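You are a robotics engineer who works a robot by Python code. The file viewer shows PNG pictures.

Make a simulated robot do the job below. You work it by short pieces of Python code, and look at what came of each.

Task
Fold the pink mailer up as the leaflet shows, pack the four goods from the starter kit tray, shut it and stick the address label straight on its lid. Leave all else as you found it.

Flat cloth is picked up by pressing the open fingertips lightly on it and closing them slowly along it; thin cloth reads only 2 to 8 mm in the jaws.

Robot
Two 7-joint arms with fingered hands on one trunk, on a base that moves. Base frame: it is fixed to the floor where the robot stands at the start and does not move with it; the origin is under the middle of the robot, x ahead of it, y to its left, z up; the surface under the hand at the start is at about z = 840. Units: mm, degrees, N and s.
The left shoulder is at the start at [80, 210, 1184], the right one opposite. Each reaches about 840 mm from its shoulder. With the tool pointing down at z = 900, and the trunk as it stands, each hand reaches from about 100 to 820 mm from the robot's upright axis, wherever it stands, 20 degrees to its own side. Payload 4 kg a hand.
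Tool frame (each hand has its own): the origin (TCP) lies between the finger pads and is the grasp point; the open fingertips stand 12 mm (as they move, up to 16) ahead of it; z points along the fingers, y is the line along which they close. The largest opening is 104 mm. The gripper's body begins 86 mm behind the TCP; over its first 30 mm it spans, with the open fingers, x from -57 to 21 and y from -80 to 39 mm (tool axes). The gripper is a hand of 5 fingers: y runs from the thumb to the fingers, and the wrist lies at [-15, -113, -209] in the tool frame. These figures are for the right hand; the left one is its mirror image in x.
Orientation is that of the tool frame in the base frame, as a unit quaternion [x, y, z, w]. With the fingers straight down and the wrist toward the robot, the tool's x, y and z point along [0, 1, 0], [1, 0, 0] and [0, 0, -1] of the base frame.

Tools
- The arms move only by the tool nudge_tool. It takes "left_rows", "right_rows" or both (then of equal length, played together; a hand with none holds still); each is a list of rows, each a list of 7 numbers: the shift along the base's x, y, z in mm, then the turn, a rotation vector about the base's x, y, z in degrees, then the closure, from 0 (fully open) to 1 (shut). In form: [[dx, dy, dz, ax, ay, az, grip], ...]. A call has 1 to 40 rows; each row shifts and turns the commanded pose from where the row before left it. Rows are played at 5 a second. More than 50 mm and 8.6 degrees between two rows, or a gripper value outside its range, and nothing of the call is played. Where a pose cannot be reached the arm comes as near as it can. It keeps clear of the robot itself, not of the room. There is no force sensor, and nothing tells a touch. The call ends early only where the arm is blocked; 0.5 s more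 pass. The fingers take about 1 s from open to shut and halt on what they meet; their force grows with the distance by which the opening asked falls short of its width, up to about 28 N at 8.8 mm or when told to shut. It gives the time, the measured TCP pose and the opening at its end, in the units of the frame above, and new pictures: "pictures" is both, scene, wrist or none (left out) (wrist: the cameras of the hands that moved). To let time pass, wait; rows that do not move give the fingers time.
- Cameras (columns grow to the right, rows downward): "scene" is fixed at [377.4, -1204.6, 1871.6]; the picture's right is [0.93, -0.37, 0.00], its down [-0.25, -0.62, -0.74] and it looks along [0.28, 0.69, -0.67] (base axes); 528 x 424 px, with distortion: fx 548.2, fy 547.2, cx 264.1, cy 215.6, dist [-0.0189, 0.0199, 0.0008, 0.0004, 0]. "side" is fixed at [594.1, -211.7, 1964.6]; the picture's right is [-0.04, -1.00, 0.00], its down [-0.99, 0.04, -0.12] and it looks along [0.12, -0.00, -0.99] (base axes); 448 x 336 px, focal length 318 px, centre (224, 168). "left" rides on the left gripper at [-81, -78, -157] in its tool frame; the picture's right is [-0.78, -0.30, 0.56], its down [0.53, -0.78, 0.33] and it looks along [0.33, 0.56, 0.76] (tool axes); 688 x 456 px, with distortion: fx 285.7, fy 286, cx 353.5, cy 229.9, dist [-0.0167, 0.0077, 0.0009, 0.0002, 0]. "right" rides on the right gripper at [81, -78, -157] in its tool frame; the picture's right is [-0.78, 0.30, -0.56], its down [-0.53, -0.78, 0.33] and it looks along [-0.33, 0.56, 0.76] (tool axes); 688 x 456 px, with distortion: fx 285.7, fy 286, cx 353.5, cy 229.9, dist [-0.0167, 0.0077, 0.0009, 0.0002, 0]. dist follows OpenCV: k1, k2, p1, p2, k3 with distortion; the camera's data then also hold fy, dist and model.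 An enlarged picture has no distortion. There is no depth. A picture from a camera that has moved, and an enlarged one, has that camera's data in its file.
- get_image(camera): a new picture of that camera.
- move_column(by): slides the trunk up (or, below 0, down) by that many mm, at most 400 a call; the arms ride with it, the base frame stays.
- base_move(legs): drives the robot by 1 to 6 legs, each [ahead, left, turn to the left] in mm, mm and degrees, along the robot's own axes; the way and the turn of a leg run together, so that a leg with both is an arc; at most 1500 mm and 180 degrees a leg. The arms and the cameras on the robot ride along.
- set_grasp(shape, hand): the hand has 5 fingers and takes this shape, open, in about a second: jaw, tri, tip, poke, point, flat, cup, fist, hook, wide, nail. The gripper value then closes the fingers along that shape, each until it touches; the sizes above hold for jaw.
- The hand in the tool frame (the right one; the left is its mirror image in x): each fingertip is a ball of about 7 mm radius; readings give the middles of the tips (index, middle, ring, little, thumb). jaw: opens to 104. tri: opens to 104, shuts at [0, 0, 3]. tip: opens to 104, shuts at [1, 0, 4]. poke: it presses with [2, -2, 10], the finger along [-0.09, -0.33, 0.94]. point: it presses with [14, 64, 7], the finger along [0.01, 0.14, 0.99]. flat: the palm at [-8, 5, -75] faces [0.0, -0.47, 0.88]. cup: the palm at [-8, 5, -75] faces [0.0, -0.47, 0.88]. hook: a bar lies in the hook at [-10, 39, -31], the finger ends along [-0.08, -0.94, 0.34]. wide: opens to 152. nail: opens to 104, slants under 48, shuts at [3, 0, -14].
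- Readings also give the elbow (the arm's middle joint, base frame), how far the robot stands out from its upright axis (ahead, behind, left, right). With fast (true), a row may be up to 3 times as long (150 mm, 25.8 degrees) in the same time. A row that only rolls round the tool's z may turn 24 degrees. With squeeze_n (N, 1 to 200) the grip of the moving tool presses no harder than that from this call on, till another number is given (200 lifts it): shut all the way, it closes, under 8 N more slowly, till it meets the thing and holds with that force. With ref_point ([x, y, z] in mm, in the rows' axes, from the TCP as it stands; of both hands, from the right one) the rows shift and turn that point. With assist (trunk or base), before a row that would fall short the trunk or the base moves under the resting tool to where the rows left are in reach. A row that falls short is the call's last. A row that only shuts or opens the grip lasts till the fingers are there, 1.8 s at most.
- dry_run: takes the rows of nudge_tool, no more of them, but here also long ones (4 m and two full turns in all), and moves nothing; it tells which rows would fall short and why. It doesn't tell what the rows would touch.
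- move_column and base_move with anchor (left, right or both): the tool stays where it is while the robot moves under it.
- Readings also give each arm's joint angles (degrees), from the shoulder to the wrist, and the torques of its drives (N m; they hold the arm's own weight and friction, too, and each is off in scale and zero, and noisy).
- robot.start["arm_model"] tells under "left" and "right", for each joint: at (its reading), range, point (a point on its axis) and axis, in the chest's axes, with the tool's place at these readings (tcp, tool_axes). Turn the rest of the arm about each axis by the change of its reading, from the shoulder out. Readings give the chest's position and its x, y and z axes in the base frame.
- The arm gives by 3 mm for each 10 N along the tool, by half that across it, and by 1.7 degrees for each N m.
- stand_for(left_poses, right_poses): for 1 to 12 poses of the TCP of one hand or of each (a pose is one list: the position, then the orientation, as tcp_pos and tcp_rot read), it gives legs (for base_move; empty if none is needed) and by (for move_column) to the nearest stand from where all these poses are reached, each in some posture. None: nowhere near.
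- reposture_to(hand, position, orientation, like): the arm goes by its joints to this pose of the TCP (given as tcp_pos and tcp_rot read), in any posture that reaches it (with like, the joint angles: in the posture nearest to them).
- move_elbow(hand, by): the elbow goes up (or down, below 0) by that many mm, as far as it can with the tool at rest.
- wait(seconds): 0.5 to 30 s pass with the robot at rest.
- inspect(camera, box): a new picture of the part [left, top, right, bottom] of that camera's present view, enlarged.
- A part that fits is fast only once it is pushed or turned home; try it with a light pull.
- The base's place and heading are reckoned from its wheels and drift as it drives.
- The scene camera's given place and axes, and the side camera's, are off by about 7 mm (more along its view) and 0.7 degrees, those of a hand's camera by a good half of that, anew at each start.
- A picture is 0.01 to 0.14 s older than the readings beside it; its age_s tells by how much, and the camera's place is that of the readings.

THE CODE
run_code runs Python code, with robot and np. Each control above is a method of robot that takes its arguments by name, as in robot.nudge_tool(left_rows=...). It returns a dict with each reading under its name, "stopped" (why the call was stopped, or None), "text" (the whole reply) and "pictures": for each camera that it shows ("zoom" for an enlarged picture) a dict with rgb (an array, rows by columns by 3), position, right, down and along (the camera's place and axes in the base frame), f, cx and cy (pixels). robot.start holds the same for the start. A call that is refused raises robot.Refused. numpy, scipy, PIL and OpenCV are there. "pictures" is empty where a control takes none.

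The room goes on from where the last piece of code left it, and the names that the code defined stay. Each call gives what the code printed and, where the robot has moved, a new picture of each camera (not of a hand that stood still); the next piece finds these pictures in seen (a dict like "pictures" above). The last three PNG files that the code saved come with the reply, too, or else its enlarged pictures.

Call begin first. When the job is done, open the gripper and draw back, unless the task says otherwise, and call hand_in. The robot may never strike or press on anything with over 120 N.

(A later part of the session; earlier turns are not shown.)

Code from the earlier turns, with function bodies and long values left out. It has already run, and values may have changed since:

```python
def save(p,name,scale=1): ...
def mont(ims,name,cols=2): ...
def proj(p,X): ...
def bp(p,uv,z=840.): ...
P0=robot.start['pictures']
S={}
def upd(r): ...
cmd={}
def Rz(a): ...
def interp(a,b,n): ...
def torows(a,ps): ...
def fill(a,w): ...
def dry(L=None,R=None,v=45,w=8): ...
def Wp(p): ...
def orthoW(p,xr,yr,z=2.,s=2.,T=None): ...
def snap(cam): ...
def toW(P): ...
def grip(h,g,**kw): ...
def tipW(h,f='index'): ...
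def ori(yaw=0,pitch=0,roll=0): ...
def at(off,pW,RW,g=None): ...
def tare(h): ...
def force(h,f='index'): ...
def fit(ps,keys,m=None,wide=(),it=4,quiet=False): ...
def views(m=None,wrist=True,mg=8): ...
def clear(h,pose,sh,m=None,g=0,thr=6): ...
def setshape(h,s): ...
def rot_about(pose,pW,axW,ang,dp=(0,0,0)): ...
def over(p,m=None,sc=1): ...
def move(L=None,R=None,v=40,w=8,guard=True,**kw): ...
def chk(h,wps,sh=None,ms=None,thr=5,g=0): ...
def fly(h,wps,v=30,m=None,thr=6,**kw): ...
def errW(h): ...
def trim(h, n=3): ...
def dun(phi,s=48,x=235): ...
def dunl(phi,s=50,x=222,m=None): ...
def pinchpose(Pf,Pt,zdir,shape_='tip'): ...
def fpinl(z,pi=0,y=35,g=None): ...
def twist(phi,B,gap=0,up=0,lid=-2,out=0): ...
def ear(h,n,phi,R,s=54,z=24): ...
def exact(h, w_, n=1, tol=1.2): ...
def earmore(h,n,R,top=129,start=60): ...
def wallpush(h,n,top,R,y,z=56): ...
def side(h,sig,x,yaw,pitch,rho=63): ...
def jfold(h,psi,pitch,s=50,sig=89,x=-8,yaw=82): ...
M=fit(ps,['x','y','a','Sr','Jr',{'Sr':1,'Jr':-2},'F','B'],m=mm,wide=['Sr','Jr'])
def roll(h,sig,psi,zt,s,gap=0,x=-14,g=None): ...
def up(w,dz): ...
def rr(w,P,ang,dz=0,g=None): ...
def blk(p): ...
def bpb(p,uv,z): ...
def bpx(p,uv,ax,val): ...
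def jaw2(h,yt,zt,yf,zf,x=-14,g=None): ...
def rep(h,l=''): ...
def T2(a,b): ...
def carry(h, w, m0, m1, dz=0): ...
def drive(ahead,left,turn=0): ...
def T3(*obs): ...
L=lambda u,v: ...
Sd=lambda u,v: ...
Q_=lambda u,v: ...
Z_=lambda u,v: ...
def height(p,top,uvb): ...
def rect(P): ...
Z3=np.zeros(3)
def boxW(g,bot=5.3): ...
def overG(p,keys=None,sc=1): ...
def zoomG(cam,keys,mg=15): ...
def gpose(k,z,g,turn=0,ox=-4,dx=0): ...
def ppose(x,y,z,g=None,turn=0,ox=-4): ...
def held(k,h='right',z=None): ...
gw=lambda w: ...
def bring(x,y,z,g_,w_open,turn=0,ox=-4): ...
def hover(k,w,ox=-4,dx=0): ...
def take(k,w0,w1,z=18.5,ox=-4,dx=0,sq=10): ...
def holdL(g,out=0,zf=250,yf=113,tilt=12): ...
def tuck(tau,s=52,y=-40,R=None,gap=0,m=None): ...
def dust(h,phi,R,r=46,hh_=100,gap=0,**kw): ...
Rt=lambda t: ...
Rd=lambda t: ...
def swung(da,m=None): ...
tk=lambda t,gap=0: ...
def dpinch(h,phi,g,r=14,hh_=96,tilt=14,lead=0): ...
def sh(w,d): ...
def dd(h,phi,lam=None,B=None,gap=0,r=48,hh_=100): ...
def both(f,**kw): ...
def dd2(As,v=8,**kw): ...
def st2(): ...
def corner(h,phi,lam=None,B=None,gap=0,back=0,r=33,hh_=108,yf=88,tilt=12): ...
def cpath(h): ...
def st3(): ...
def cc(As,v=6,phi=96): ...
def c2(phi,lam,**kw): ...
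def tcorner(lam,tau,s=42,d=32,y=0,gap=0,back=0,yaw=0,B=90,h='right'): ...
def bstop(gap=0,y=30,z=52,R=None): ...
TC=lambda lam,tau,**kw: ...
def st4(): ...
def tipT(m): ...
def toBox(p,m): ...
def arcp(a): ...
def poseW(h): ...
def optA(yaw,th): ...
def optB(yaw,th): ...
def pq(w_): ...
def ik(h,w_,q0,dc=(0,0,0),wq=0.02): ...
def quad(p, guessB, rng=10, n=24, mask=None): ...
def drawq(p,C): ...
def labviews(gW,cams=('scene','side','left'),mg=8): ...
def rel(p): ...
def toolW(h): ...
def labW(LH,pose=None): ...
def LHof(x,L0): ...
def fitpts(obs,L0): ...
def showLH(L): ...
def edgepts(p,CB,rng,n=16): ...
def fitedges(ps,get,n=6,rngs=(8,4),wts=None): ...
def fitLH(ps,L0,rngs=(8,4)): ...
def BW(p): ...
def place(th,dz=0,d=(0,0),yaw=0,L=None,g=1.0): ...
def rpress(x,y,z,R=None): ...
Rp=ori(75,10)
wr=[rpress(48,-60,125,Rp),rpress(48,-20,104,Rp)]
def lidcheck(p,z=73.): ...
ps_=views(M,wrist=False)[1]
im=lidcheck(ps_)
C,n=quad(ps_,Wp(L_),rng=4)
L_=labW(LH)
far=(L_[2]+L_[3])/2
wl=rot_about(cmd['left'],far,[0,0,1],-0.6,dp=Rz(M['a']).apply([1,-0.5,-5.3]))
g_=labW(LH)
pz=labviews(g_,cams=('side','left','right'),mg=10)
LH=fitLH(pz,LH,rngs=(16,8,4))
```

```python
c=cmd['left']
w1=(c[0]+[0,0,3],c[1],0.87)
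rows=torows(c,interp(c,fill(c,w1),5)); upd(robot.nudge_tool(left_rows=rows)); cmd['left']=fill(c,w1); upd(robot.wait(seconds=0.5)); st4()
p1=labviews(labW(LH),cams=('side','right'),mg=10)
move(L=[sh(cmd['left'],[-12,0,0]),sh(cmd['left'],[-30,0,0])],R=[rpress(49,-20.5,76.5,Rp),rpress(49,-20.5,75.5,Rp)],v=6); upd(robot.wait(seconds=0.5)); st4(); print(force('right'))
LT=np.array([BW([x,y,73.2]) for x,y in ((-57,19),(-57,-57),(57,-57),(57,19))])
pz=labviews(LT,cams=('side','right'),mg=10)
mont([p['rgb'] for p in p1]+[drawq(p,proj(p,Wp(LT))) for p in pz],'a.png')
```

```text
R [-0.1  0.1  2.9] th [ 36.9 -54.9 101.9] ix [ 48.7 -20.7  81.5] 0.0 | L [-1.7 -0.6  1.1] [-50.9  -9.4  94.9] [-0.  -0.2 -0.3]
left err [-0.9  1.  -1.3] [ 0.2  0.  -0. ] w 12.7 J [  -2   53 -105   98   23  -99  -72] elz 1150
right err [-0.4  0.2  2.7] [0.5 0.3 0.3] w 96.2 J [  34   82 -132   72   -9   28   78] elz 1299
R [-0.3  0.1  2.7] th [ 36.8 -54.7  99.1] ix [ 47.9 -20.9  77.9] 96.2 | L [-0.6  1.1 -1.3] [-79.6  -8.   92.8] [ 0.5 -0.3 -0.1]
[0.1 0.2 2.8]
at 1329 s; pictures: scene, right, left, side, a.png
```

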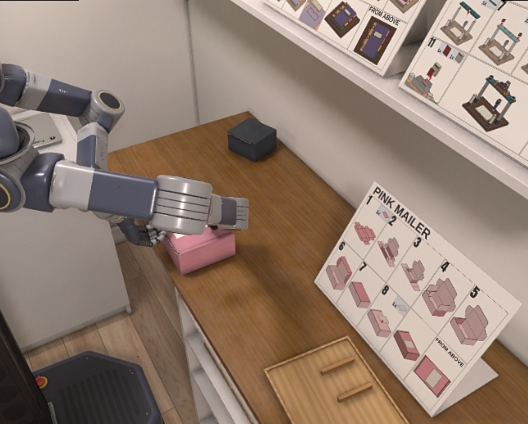

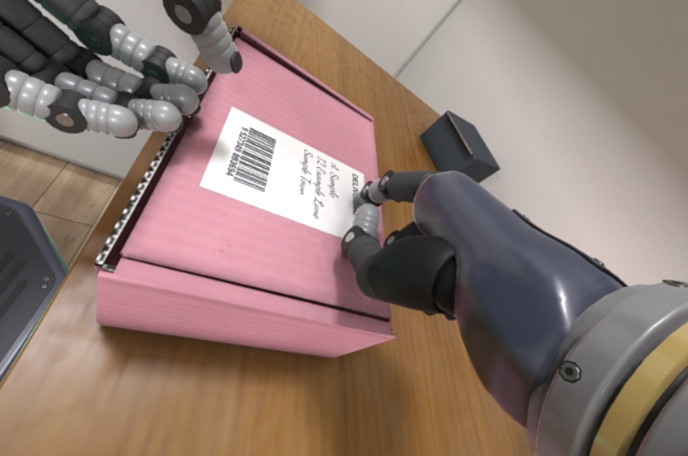

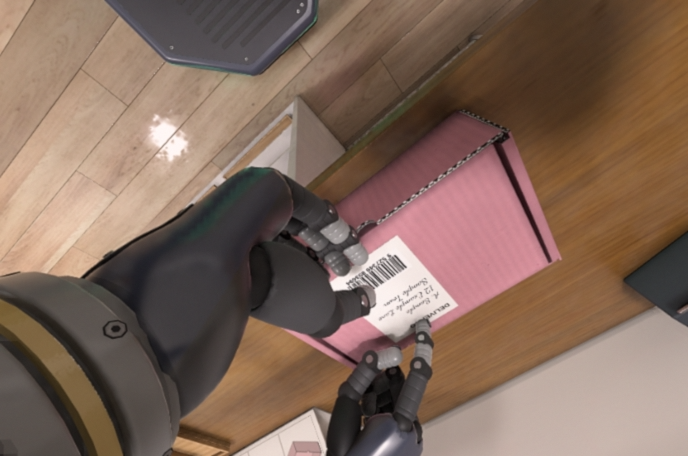

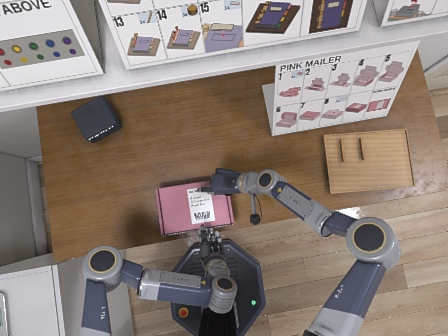

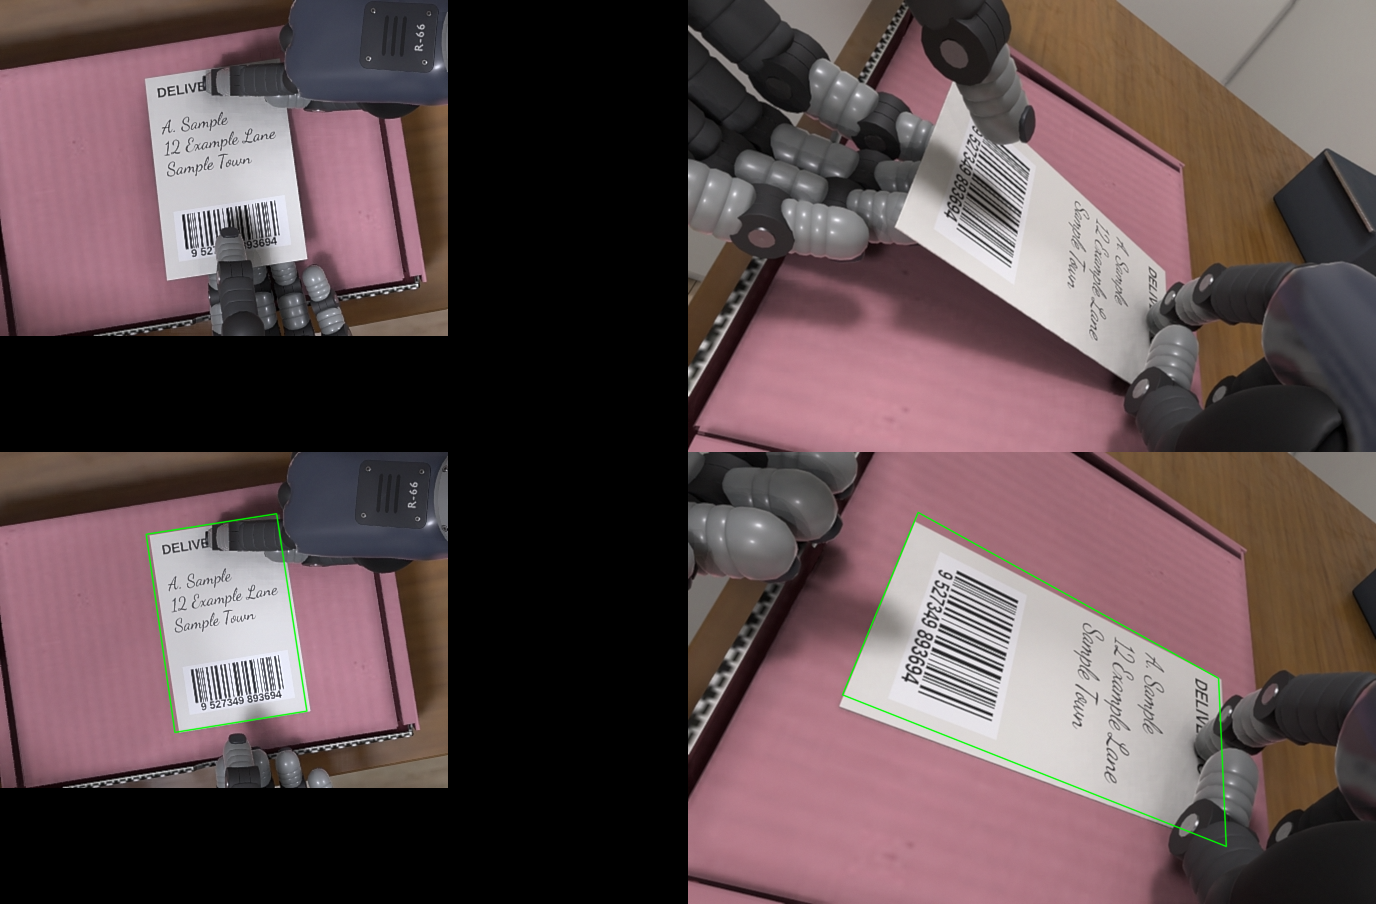

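```python
c=cmd['left']; wl=[sh(c,[-8,0,25]),sh(c,[0,70,90]),sh(c,[40,170,110])]
chk('left',wl); print(dry(L=wl)); fly('left',wl,v=35,thr=2)
for z in (73.5,71.5,70):
    move(R=[rpress(49,-20.5,z,Rp)],v=10,quiet=True); F=force('right'); print(z,F,blk(tipW('right','index')),np.round(errW('right'),1))
    if F[2]>8: break
upd(robot.wait(seconds=1.0))
move(R=[rpress(49,-20.5,95,Rp),rpress(49,-100,130,Rp)],v=25); upd(robot.wait(seconds=0.5))
ps_=views(M,wrist=False)[1]; im=lidcheck(ps_); save(im,'a.png')
def labmeas(p):
    C,n=quad(p,Wp(LT),rng=6); Lm=np.array([Rz(-M['a']).apply(toW(bp(p,C[k],Wp(LT[k])[2]))-[M['x'],M['y'],0]) for k in range(4)]); u=Lm[2]+Lm[3]-Lm[0]-Lm[1]
    print(n,'centre',np.round(Lm.mean(0)[:2],1),'yaw',round(np.degrees(np.arctan2(u[1],u[0])),2)); return Lm
Lm=labmeas(ps_)
```

```text
0  |  
1  |  
2  |  
every row is in reach
left fingertips at the last pose, as now bent (base frame): [[536.0, 27.0, 1047.0], [538.0, 11.0, 1045.0], [538.0, -6.0, 1045.0], [528.0, -24.0, 1046.0], [547.0, 20.0, 1074.0]]
left err [-1.2  0.   0.7] [-0.   0.2 -0.1] w 12.7 J [  37   80 -112  130   38  -91  -80] elz 1286
right err [ 1.2 -0.3  4.3] [0.6 0.3 0.3] w 96.2 J [  34   81 -132   71   -9   28   78] elz 1296
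73.5 [-0.8 -1.6  4.8] [ 50.  -21.4  79.7] [ 1.1 -0.4  4.3]
right err [ 0.8 -0.7  4.4] [0.9 0.1 0.2] w 0.0 J [  34   81 -131   71   -9   28   78] elz 1293
71.5 [ 0.1 -2.2  7.3] [ 49.6 -21.9  78.1] [ 0.7 -0.8  4.4]
right err [-0.6 -1.5  5.2] [1.3 0.1 0.4] w 0.0 J [  34   80 -131   71   -9   29   77] elz 1292
70 [-0.8 -2.6  9.2] [ 48.6 -21.   77.4] [-0.8 -1.5  5.2]
right err [-0.   0.3  3.5] [0.1 0.2 0.3] w 0.0 J [  44   91 -131   75   -9   38   77] elz 1346
{'left gap': (16, np.float64(0.11), np.float64(110.3)), 'right gap': (26, np.float64(-0.04), np.float64(-108.2)), 'back edge': (51, np.float64(0.01), np.float64(75.0))}
[np.int64(24), np.int64(24), np.int64(24), np.int64(24)] centre [ -0.6 -21. ] yaw 0.25
at 1336 s; pictures: scene, right, left, side, a.png
```

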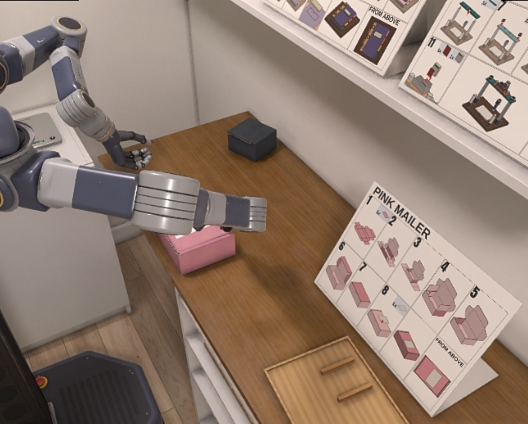

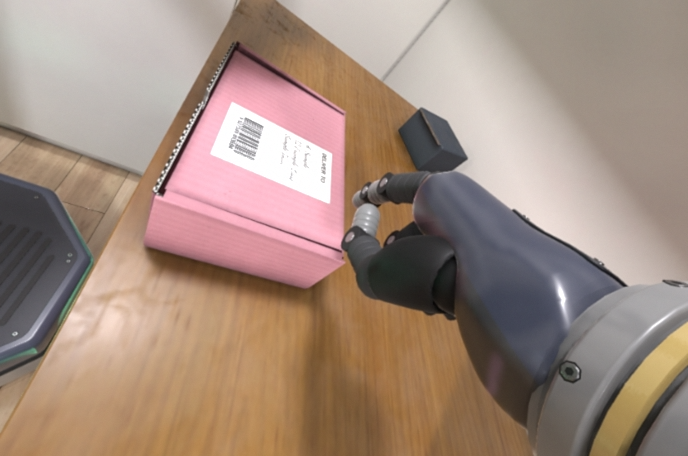

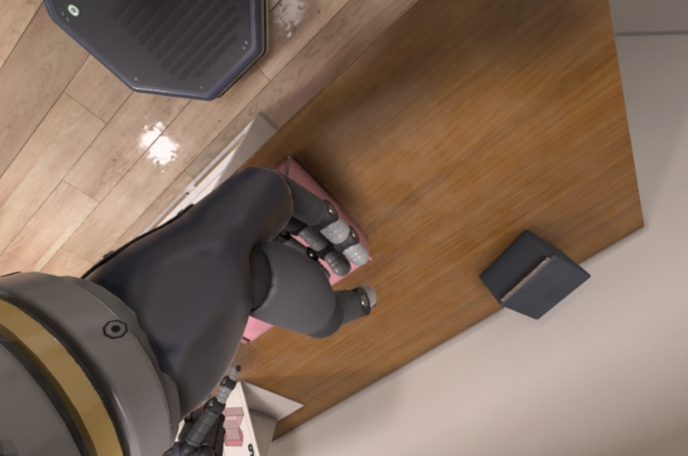

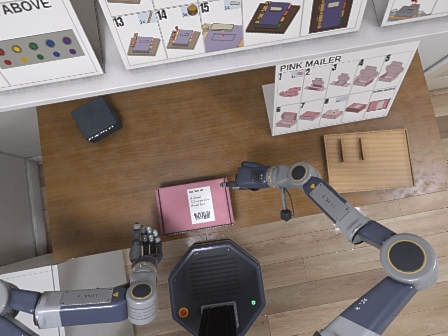

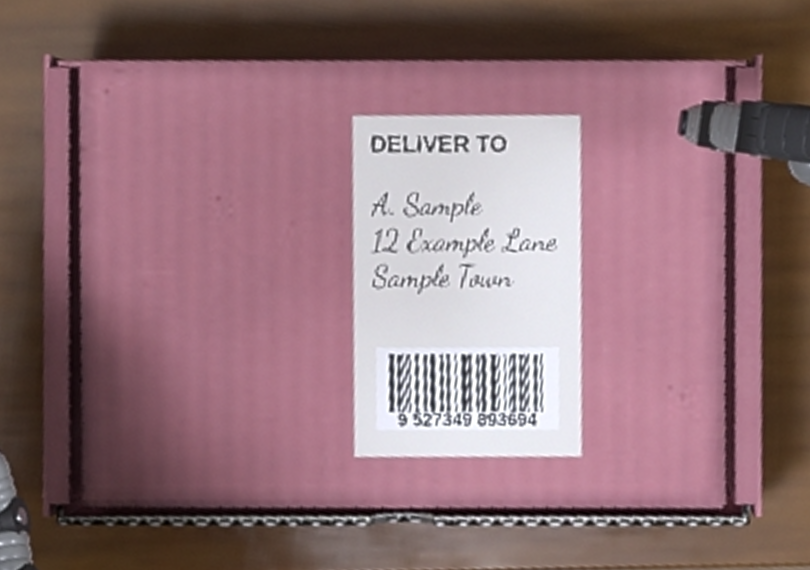

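```python
def dab(x,y,F0=7,zmin=66):
    move(R=[rpress(x,y,92,Rp)],v=30,quiet=True); move(R=[rpress(x,y,85,Rp)],v=15,quiet=True); tare('right'); z=82
    while z>zmin:
        z-=2 if z>74 else 1.5
        w_=fill(cmd['right'],rpress(x,y,z,Rp)); upd(robot.nudge_tool(right_rows=torows(cmd['right'],[w_]))); cmd['right']=w_
        F=force('right')
        if F[2]>F0: break
    upd(robot.wait(seconds=0.6)); print((x,y),'z',z,'F',force('right'),'tip',blk(tipW('right','index')))
    move(R=[rpress(x,y,92,Rp)],v=20,quiet=True)
move(R=[rpress(20,-40,110,Rp)],v=35,quiet=True)
dab(0,-21)
pv=views(M); save(pv[3],'a.png')
```

```text
right err [0.1 0.8 2.9] [0.1 0.2 0.3] w 0.0 J [  40   88 -132   83   -9   25   79] elz 1332
right err [-0.5 -1.2  3.2] [0.1 0.2 0.3] w 0.0 J [  40   85 -134   86  -10   20   78] elz 1320
right err [-1.8  0.1  2.7] [0.1 0.2 0.3] w 0.0 J [  39   84 -134   85  -10   20   78] elz 1312
(0, -21) z 68.0 F [-0.6  0.7  7.7] tip [  0.1 -22.   75.6]
at 1345 s; pictures: scene, right, side, a.png
```

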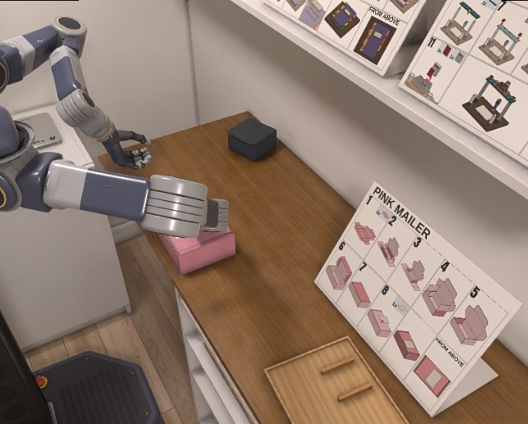

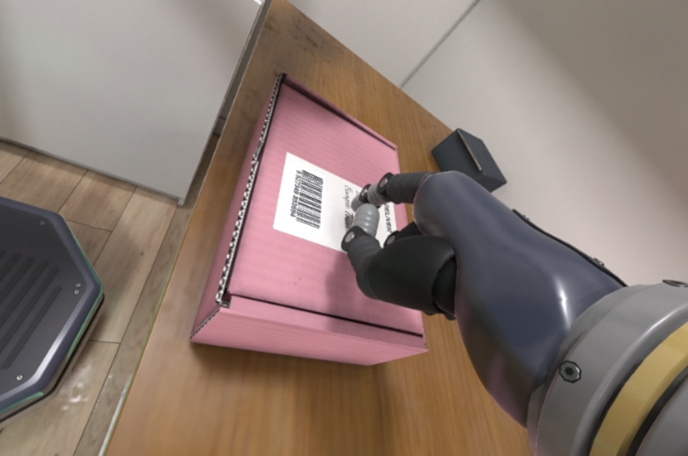

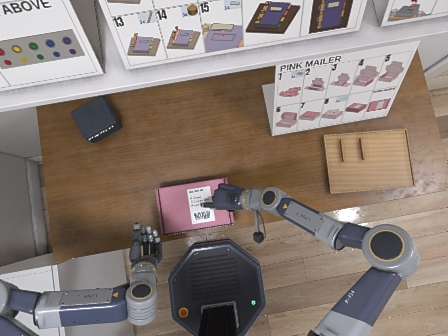

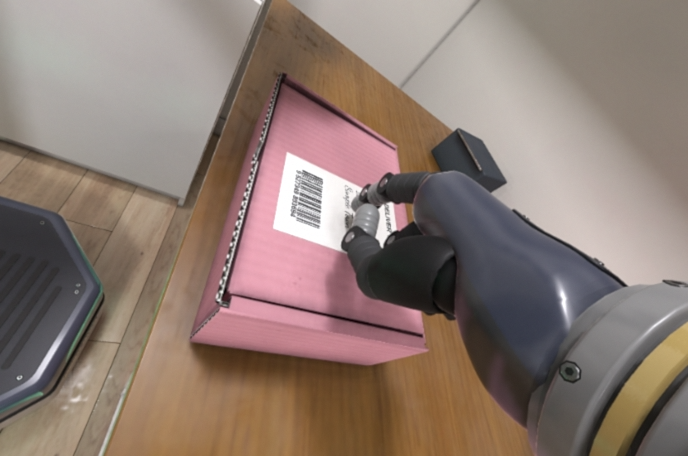

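```python
import io,contextlib
for xy in [(45,5),(45,-47),(-22,-21),(-45,-47),(-45,5)]:
    b=io.StringIO()
    with contextlib.redirect_stdout(b): dab(*xy,F0=6.5,zmin=63)
    print([l for l in b.getvalue().splitlines() if not l.startswith('right err')])
move(R=[rpress(-20,-60,120,Rp),rpress(20,-130,150,Rp)],v=35); upd(robot.wait(seconds=0.5))
pv=views(M); im=lidcheck(pv[1]); Lm=labmeas(pv[1]); m=fit(pv,['x','y','a','lid','F'],m=M,it=2)
mont([im,pv[3]['rgb']],'a.png')
```

```text
['(45, 5) z 72.5 F [ 0.6 -1.1  6.8] tip [46.5  5.4 77.7]']
['(45, -47) z 71.0 F [-1.  -0.4  7.4] tip [ 43.3 -47.6  77.5]']
['(-22, -21) z 68.0 F [-1.  -2.7  9.3] tip [-22.2 -19.   75.2]']
['(-45, -47) z 66.5 F [-0.5 -1.6 10.1] tip [-43.3 -47.   74.8]']
['(-45, 5) z 68.0 F [ 0.2 -2.6  8.8] tip [-46.2   6.7  73.2]']
right err [-2.3  0.3  3.4] [0.1 0.1 0.4] w 0.3 J [  52   94 -131   82  -11   39   77] elz 1364
{'left gap': (17, np.float64(0.12), np.float64(110.3)), 'right gap': (31, np.float64(-0.05), np.float64(-108.1)), 'back edge': (51, np.float64(0.01), np.float64(75.0))}
[np.int64(24), np.int64(24), np.int64(24), np.int64(24)] centre [ -0.6 -20.9] yaw 0.26
fit {'F': 90, 'B': 90.5, 'lid': 90.5, 'T': 90, 'eFl': 90, 'eBl': 90, 'Dl': 88, 'Sl': 90, 'eFr': 90, 'eBr': 90, 'Dr': 88, 'Sr': 90, 'x': -45.2, 'y': 9.2, 'a': 1.6, 'Jl': 180, 'Jr': 180}
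at 1383 s; pictures: scene, right, side, a.png
```

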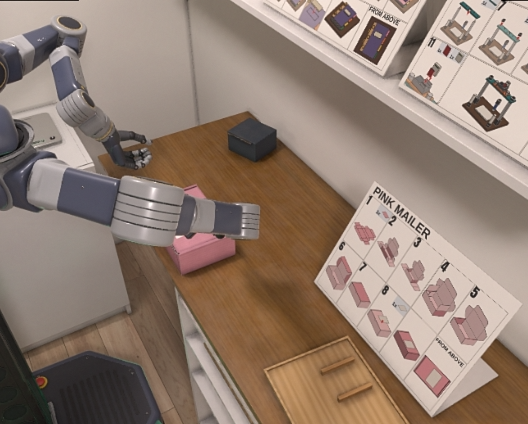

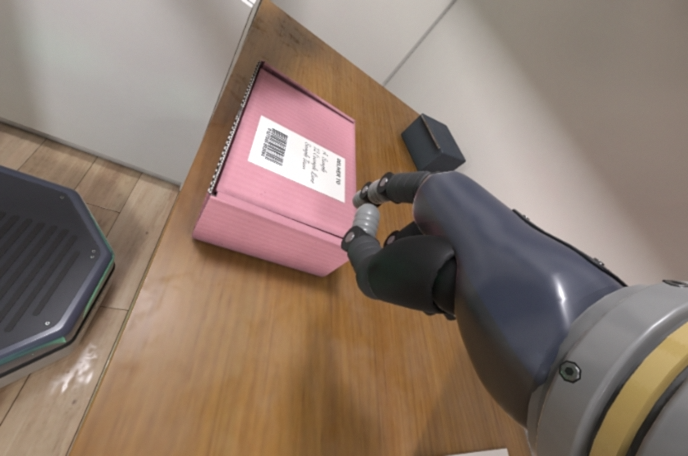

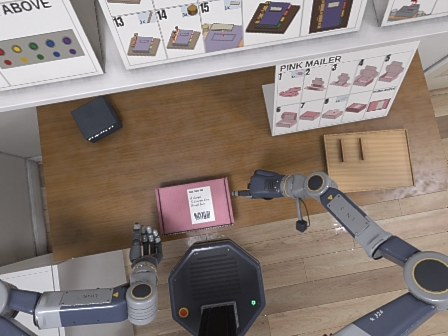

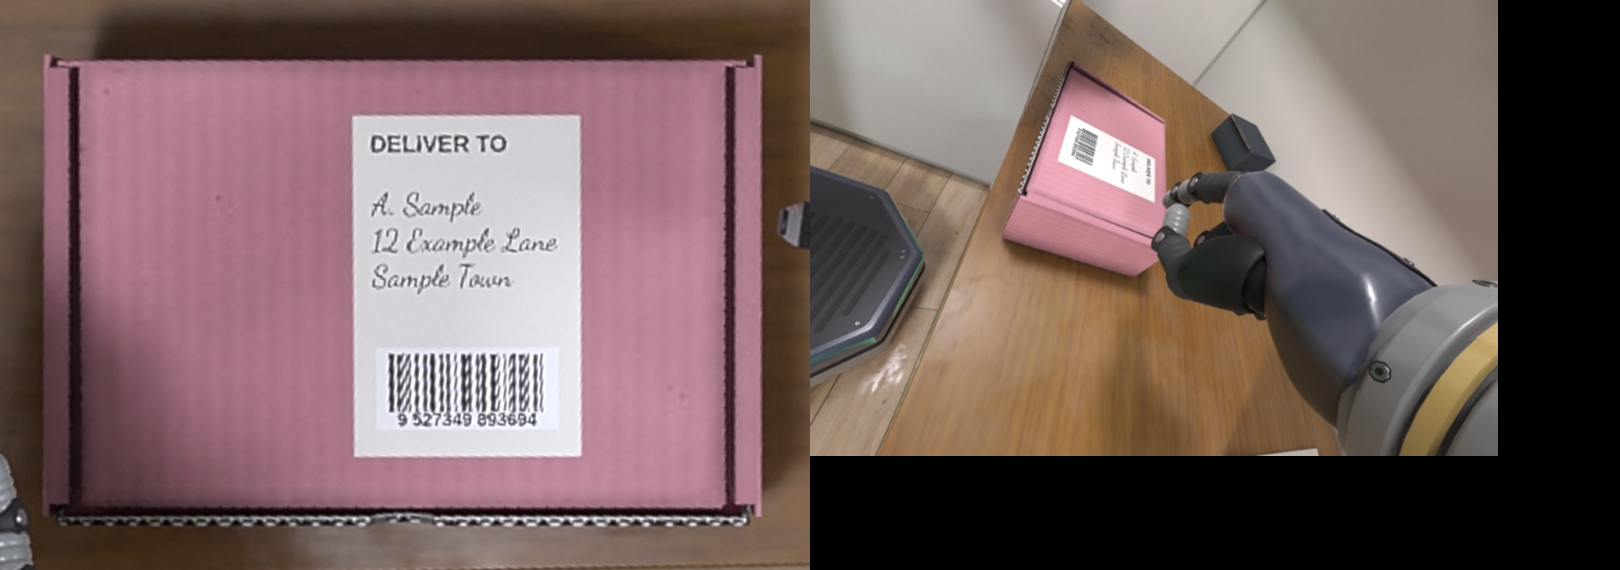

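```python
move(R=[rpress(10,-50,120,Rp),rpress(5,-30,92,Rp)],v=35,quiet=True); move(R=[rpress(5,-30,85,Rp)],v=15,quiet=True); upd(robot.wait(seconds=0.5)); tare('right'); z=82
while z>70:
    z-=1.5; move(R=[rpress(5,-30,z,Rp)],v=10,quiet=True); F=force('right')
    if F[2]>1.8: break
print(z,F,blk(tipW('right','index')))
for y in (-28,-26,-24):
    move(R=[rpress(5,y,z,Rp)],v=4,quiet=True); print(y,force('right'),blk(tipW('right','index')))
move(R=[rpress(5,-24,95,Rp),rpress(20,-130,150,Rp)],v=30,quiet=True); upd(robot.wait(seconds=0.5))
pv=views(M); im=lidcheck(pv[1]); Lm=labmeas(pv[1]); save(im,'a.png')
```

```text
right err [ 0.2 -0.1  3. ] [0.1 0.1 0.4] w 0.3 J [  40   84 -133   84  -12   22   79] elz 1316
right err [ 1.5 -0.6  3.4] [0.2 0.1 0.4] w 0.3 J [  40   82 -133   81  -12   22   78] elz 1302
right err [-1.  -0.2  3. ] [0.5 0.1 0.4] w 0.3 J [  40   81 -133   81  -12   22   77] elz 1300
74.5 [-0.2 -1.8  3.6] [  4.  -30.   77.9]
-28 [ 0.4 -1.   2.7] [  5.  -29.8  77.7]
-26 [-0.5 -3.7  5.8] [  5.  -28.6  76.5]
-24 [ 0.  -3.   4.6] [  4.8 -26.7  75.5]
{'left gap': (17, np.float64(0.12), np.float64(110.3)), 'right gap': (31, np.float64(-0.05), np.float64(-108.1)), 'back edge': (51, np.float64(0.01), np.float64(75.0))}
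[np.int64(24), np.int64(24), np.int64(24), np.int64(24)] centre [ -0.6 -20.9] yaw 0.26
at 1393 s; pictures: scene, right, side, a.png
```

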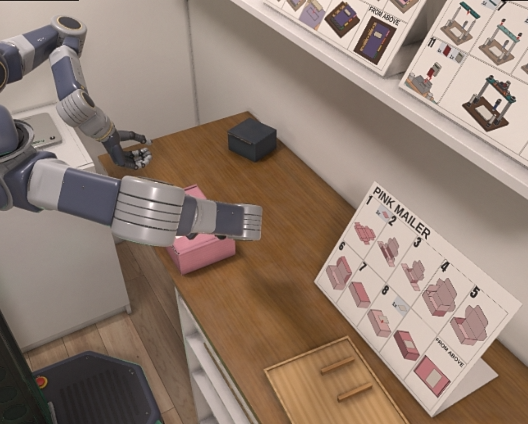

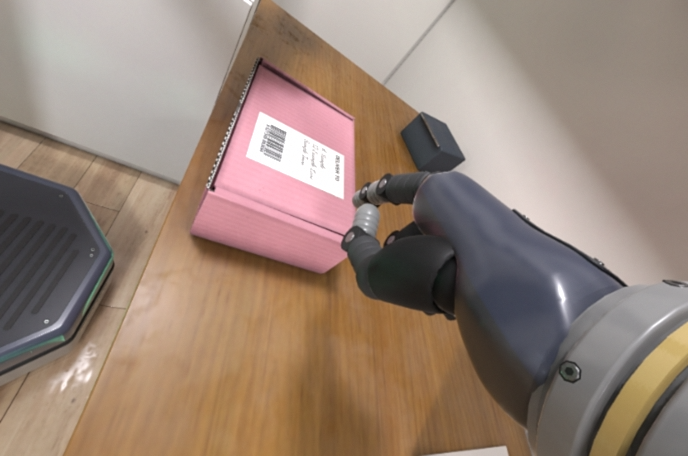

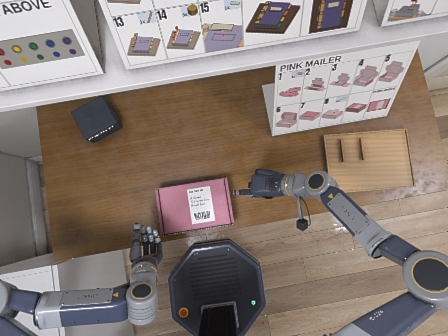

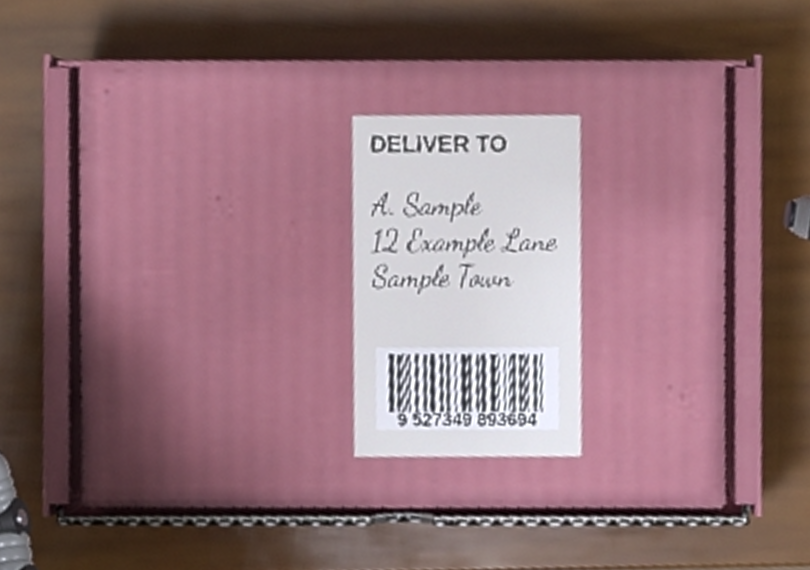

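```python
wr=[rpress(20,-200,210,ori(55,18))]; chk('right',wr); print(dry(R=wr)); fly('right',wr,v=40)
Rpu=Rz(M['a'])*optB(0,15)
def lpush(x,z,y=0): return at(Z3,BW([x,y,z]),Rpu,1.0)
wl=[lpush(-100,150,70),lpush(-105,100),lpush(-105,42),lpush(-92,42)]
chk('left',wl); print(dry(L=wl+[lpush(-45,42)])); print(clear('left',lpush(-45,42),'jaw',dict(M,x=M['x']+45),1.0,thr=15))
```

```text
0  |  
every row is in reach
right fingertips at the last pose, as now bent (base frame): [[638.0, -324.0, 1054.0], [620.0, -410.0, 1086.0], [631.0, -421.0, 1090.0], [641.0, -428.0, 1094.0], [617.0, -357.0, 1069.0]]
right err [-0.7 -0.8  0.5] [0.3 0.1 0.3] w 0.1 J [  74   96 -126   94   -5   33   76] elz 1376
0  |  
1  |  
2  |  
3 F/t2:3 |  
every row is in reach
left fingertips at the last pose, as now bent (base frame): [[549.0, -127.0, 870.0], [551.0, -144.0, 870.0], [550.0, -160.0, 871.0], [539.0, -178.0, 872.0], [556.0, -132.0, 898.0]]
F/t2:1 F/m2:4 F/i2:4 T/t2:6 F/r2:8 T/m2:8 T/i2:8
at 1394 s; pictures: scene, right, side
```

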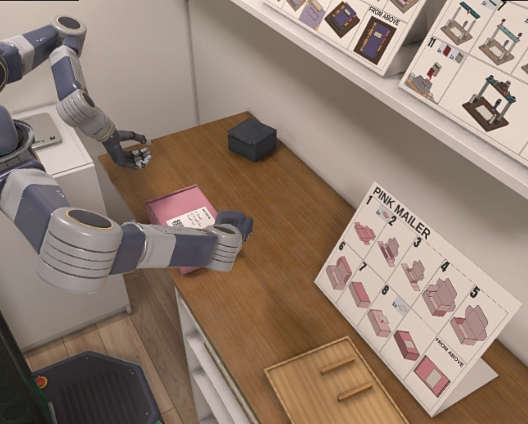

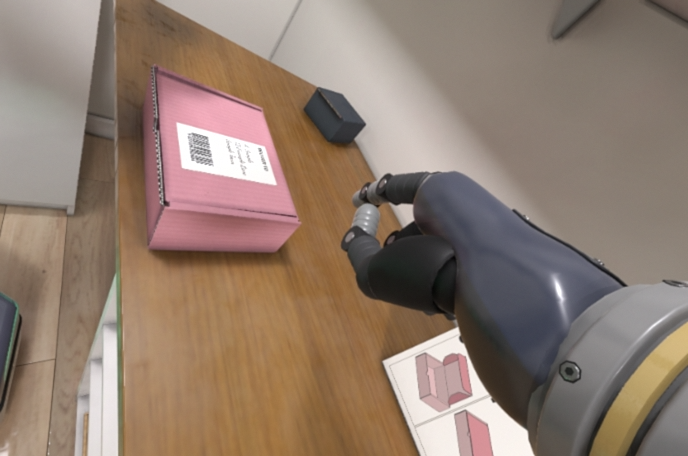

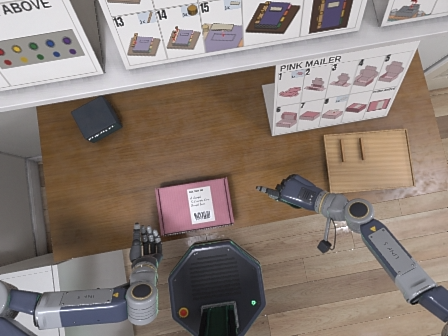

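```python
Rpu=Rz(M['a'])*optB(0,11)
wl=[lpush(-100,150,70),lpush(-105,100),lpush(-105,44),lpush(-95,44)]
fly('left',wl,v=30,thr=3); tare('left')
move(L=[lpush(-68,44)],v=3); print(force('left'))
pv=views(M,mg=14); m=fit(pv,['x','y','a'],m=dict(M,x=M['x']+19),it=3)
mont([over(p,m) for p in pv],'a.png')
```

```text
left err [-0.2  0.7 -0.4] [ 0.   0.2 -0.1] w 0.3 J [   0   48 -124   92    6  -90  -55] elz 1140
left err [-0.2 -0.1  0.4] [ 0.1  0.2 -0.1] w 0.3 J [   2   50 -123   91    7  -86  -57] elz 1150
[-1.6  0.   0.3]
fit {'F': 89, 'B': 90.5, 'lid': 90.5, 'T': 90, 'eFl': 90, 'eBl': 90, 'Dl': 88, 'Sl': 90, 'eFr': 90, 'eBr': 90, 'Dr': 88, 'Sr': 90, 'x': -21.8, 'y': 9.9, 'a': 0.7, 'Jl': 180, 'Jr': 180}
at 1399 s; pictures: scene, left, side, a.png
```

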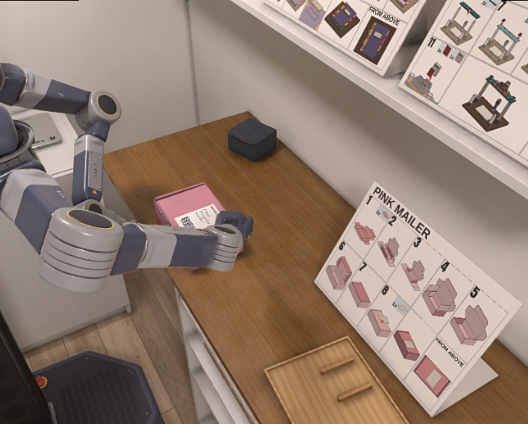

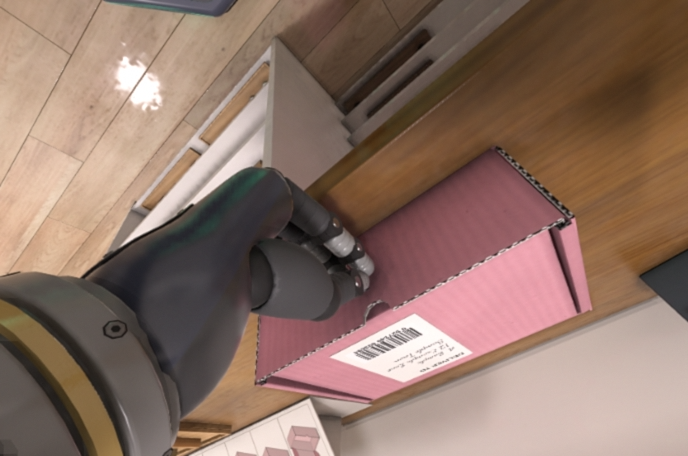

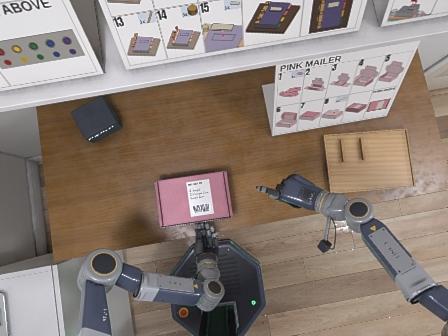

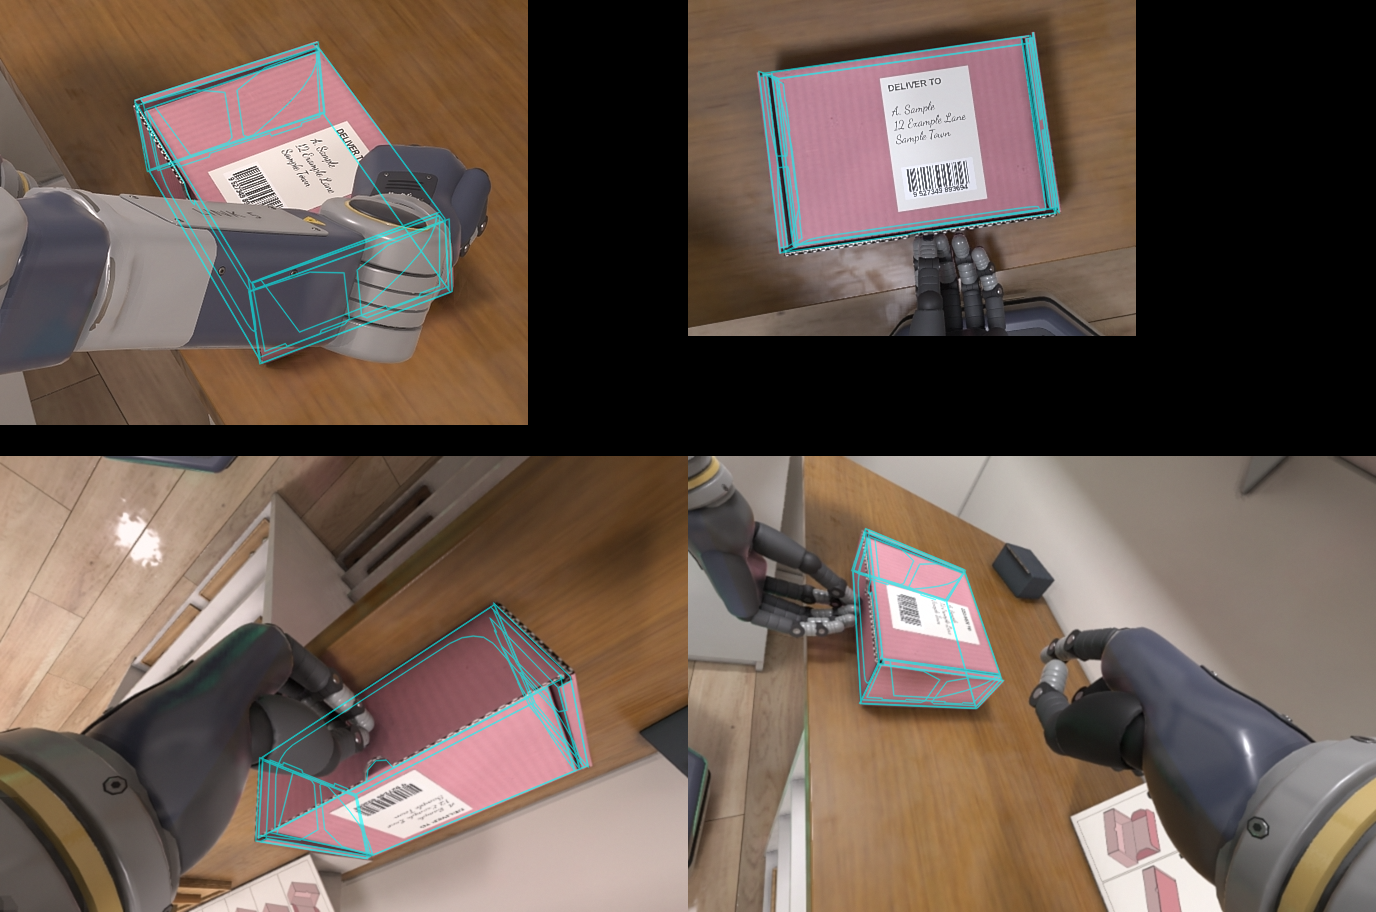

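```python
move(L=[lpush(-50,44,-1)],v=3)
c=cmd['left']; move(L=[sh(c,[-25,0,3])],v=15)
pv=views(dict(M,x=-4),mg=14); m=fit(pv,['x','y','a'],m=dict(m,x=m['x']+18),it=3); M.update(m)
c=cmd['left']; wl=[sh(c,[-30,10,70]),sh(c,[-15,110,170]),sh(c,[5,200,200])]
chk('left',wl); print(dry(L=wl)); fly('left',wl,v=35)
wr=[at(Z3,[-60,-330,290],ori(25,30),0.0)]; chk('right',wr); print(dry(R=wr))
```

```text
left err [ 0.6 -1.1  1.6] [ 0.   0.2 -0.1] w 0.3 J [   2   52 -122   90    8  -84  -59] elz 1154
left err [0.7 0.4 1.3] [ 0.   0.2 -0.1] w 0.3 J [   1   50 -123   92    7  -88  -57] elz 1145
fit {'F': 89, 'B': 90.5, 'lid': 90.5, 'T': 90, 'eFl': 90, 'eBl': 90, 'Dl': 88, 'Sl': 90, 'eFr': 90, 'eBr': 90, 'Dr': 88, 'Sr': 90, 'x': -3.5, 'y': 9.9, 'a': 0.9, 'Jl': 180, 'Jr': 180}
0  |  
1  |  
2  |  
every row is in reach
left fingertips at the last pose, as now bent (base frame): [[506.0, 70.0, 1084.0], [507.0, 52.0, 1086.0], [507.0, 35.0, 1085.0], [496.0, 19.0, 1086.0], [506.0, 63.0, 1092.0]]
left err [-0.5 -0.2 -0.7] [ 0.   0.2 -0.1] w 0.3 J [  52   89 -129  144   14  -81  -69] elz 1340
0  |  
every row is in reach
right fingertips at the last pose, as now bent (base frame): [[651.0, -427.0, 1166.0], [587.0, -493.0, 1180.0], [590.0, -509.0, 1183.0], [594.0, -521.0, 1187.0], [614.0, -446.0, 1173.0]]
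at 1406 s; pictures: scene, left, side, 2515_zoom.png, 2516_zoom.png
```

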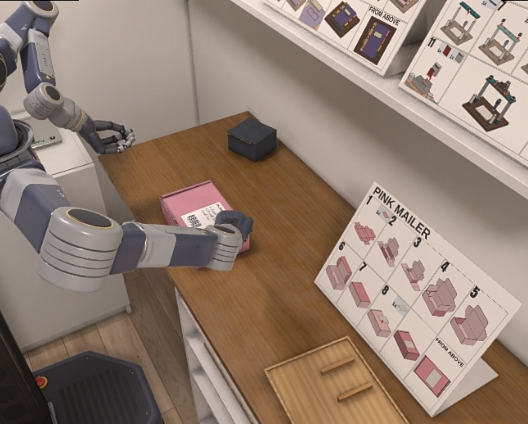

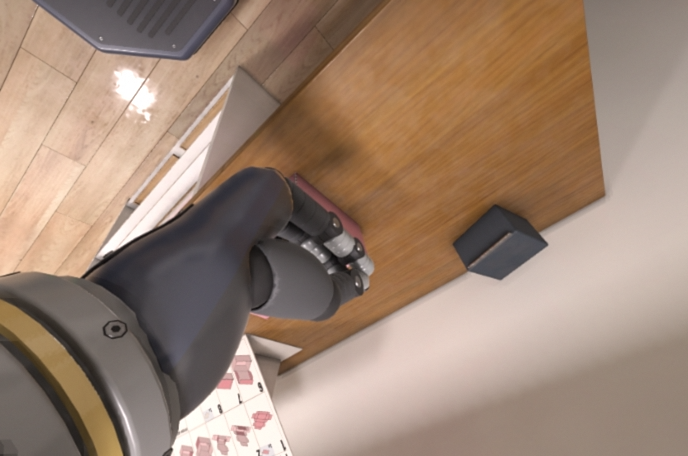

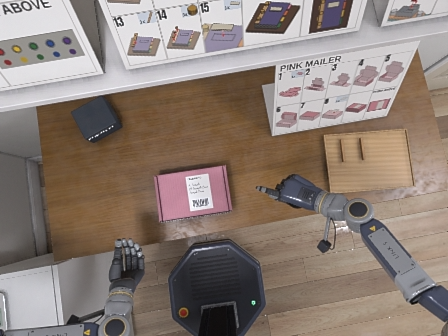

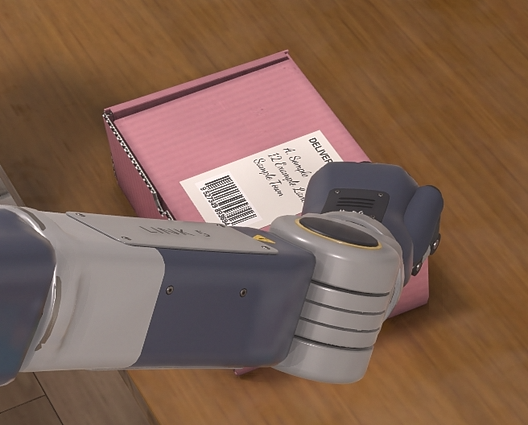

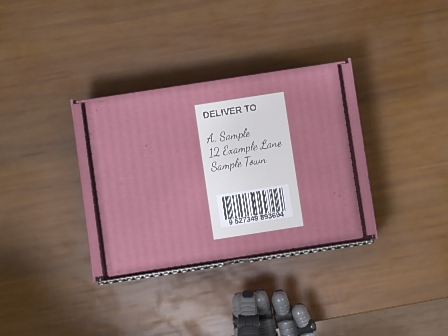

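```python
print(np.round(toW(np.array(S['left_elbow']))),np.round(toW(np.array(S['right_elbow']))))
wr=[at(Z3,[-10,-300,300],ori(35,25),0.0)]; chk('right',wr); fly('right',wr,v=35)
setshape('right','jaw'); grip('right',0.0); grip('left',0.0)
upd(robot.wait(seconds=10))
print(S['left_width'],S['right_width'],poseW('left')[0],poseW('right')[0])
pv=views(M,wrist=False); m=fit(pv,['x','y','a','lid','F'],m=M,it=2); M.update(x=m['x'],y=m['y'],a=m['a'])
LT=np.array([BW([x,y,73.2]) for x,y in ((-57,17),(-57,-59),(57,-59),(57,17))])
im=lidcheck(pv[1]); Lm=labmeas(pv[1])
mont([pv[0]['rgb'],im],'a.png')
mont([P0['scene']['rgb'],snap('scene')['rgb'],P0['side']['rgb'],snap('side')['rgb']],'b.png')
```

```text
[-246.  465.  498.] [-353. -488.  532.]
0  |  
right err [-3.7  0.3  1.6] [ 0.3 -0.2  0.1] w 0.1 J [  88  105 -113  103   -2   23   91] elz 1414
97.0 96.1 [-118.9  206.1  246.2] [ -13.9 -299.9  300.7]
fit {'F': 89.5, 'B': 90.5, 'lid': 90.5, 'T': 90, 'eFl': 90, 'eBl': 90, 'Dl': 88, 'Sl': 90, 'eFr': 90, 'eBr': 90, 'Dr': 88, 'Sr': 90, 'x': -3.5, 'y': 9.4, 'a': 1.3, 'Jl': 180, 'Jr': 180}
{'left gap': (31, np.float64(-0.01), np.float64(110.1)), 'right gap': (31, np.float64(-0.28), np.float64(-108.2)), 'back edge': (51, np.float64(-0.19), np.float64(75.2))}
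[np.int64(24), np.int64(24), np.int64(24), np.int64(24)] centre [ -0.5 -21. ] yaw 0.05
at 1423 s; pictures: scene, right, left, side, a.png, b.png
```

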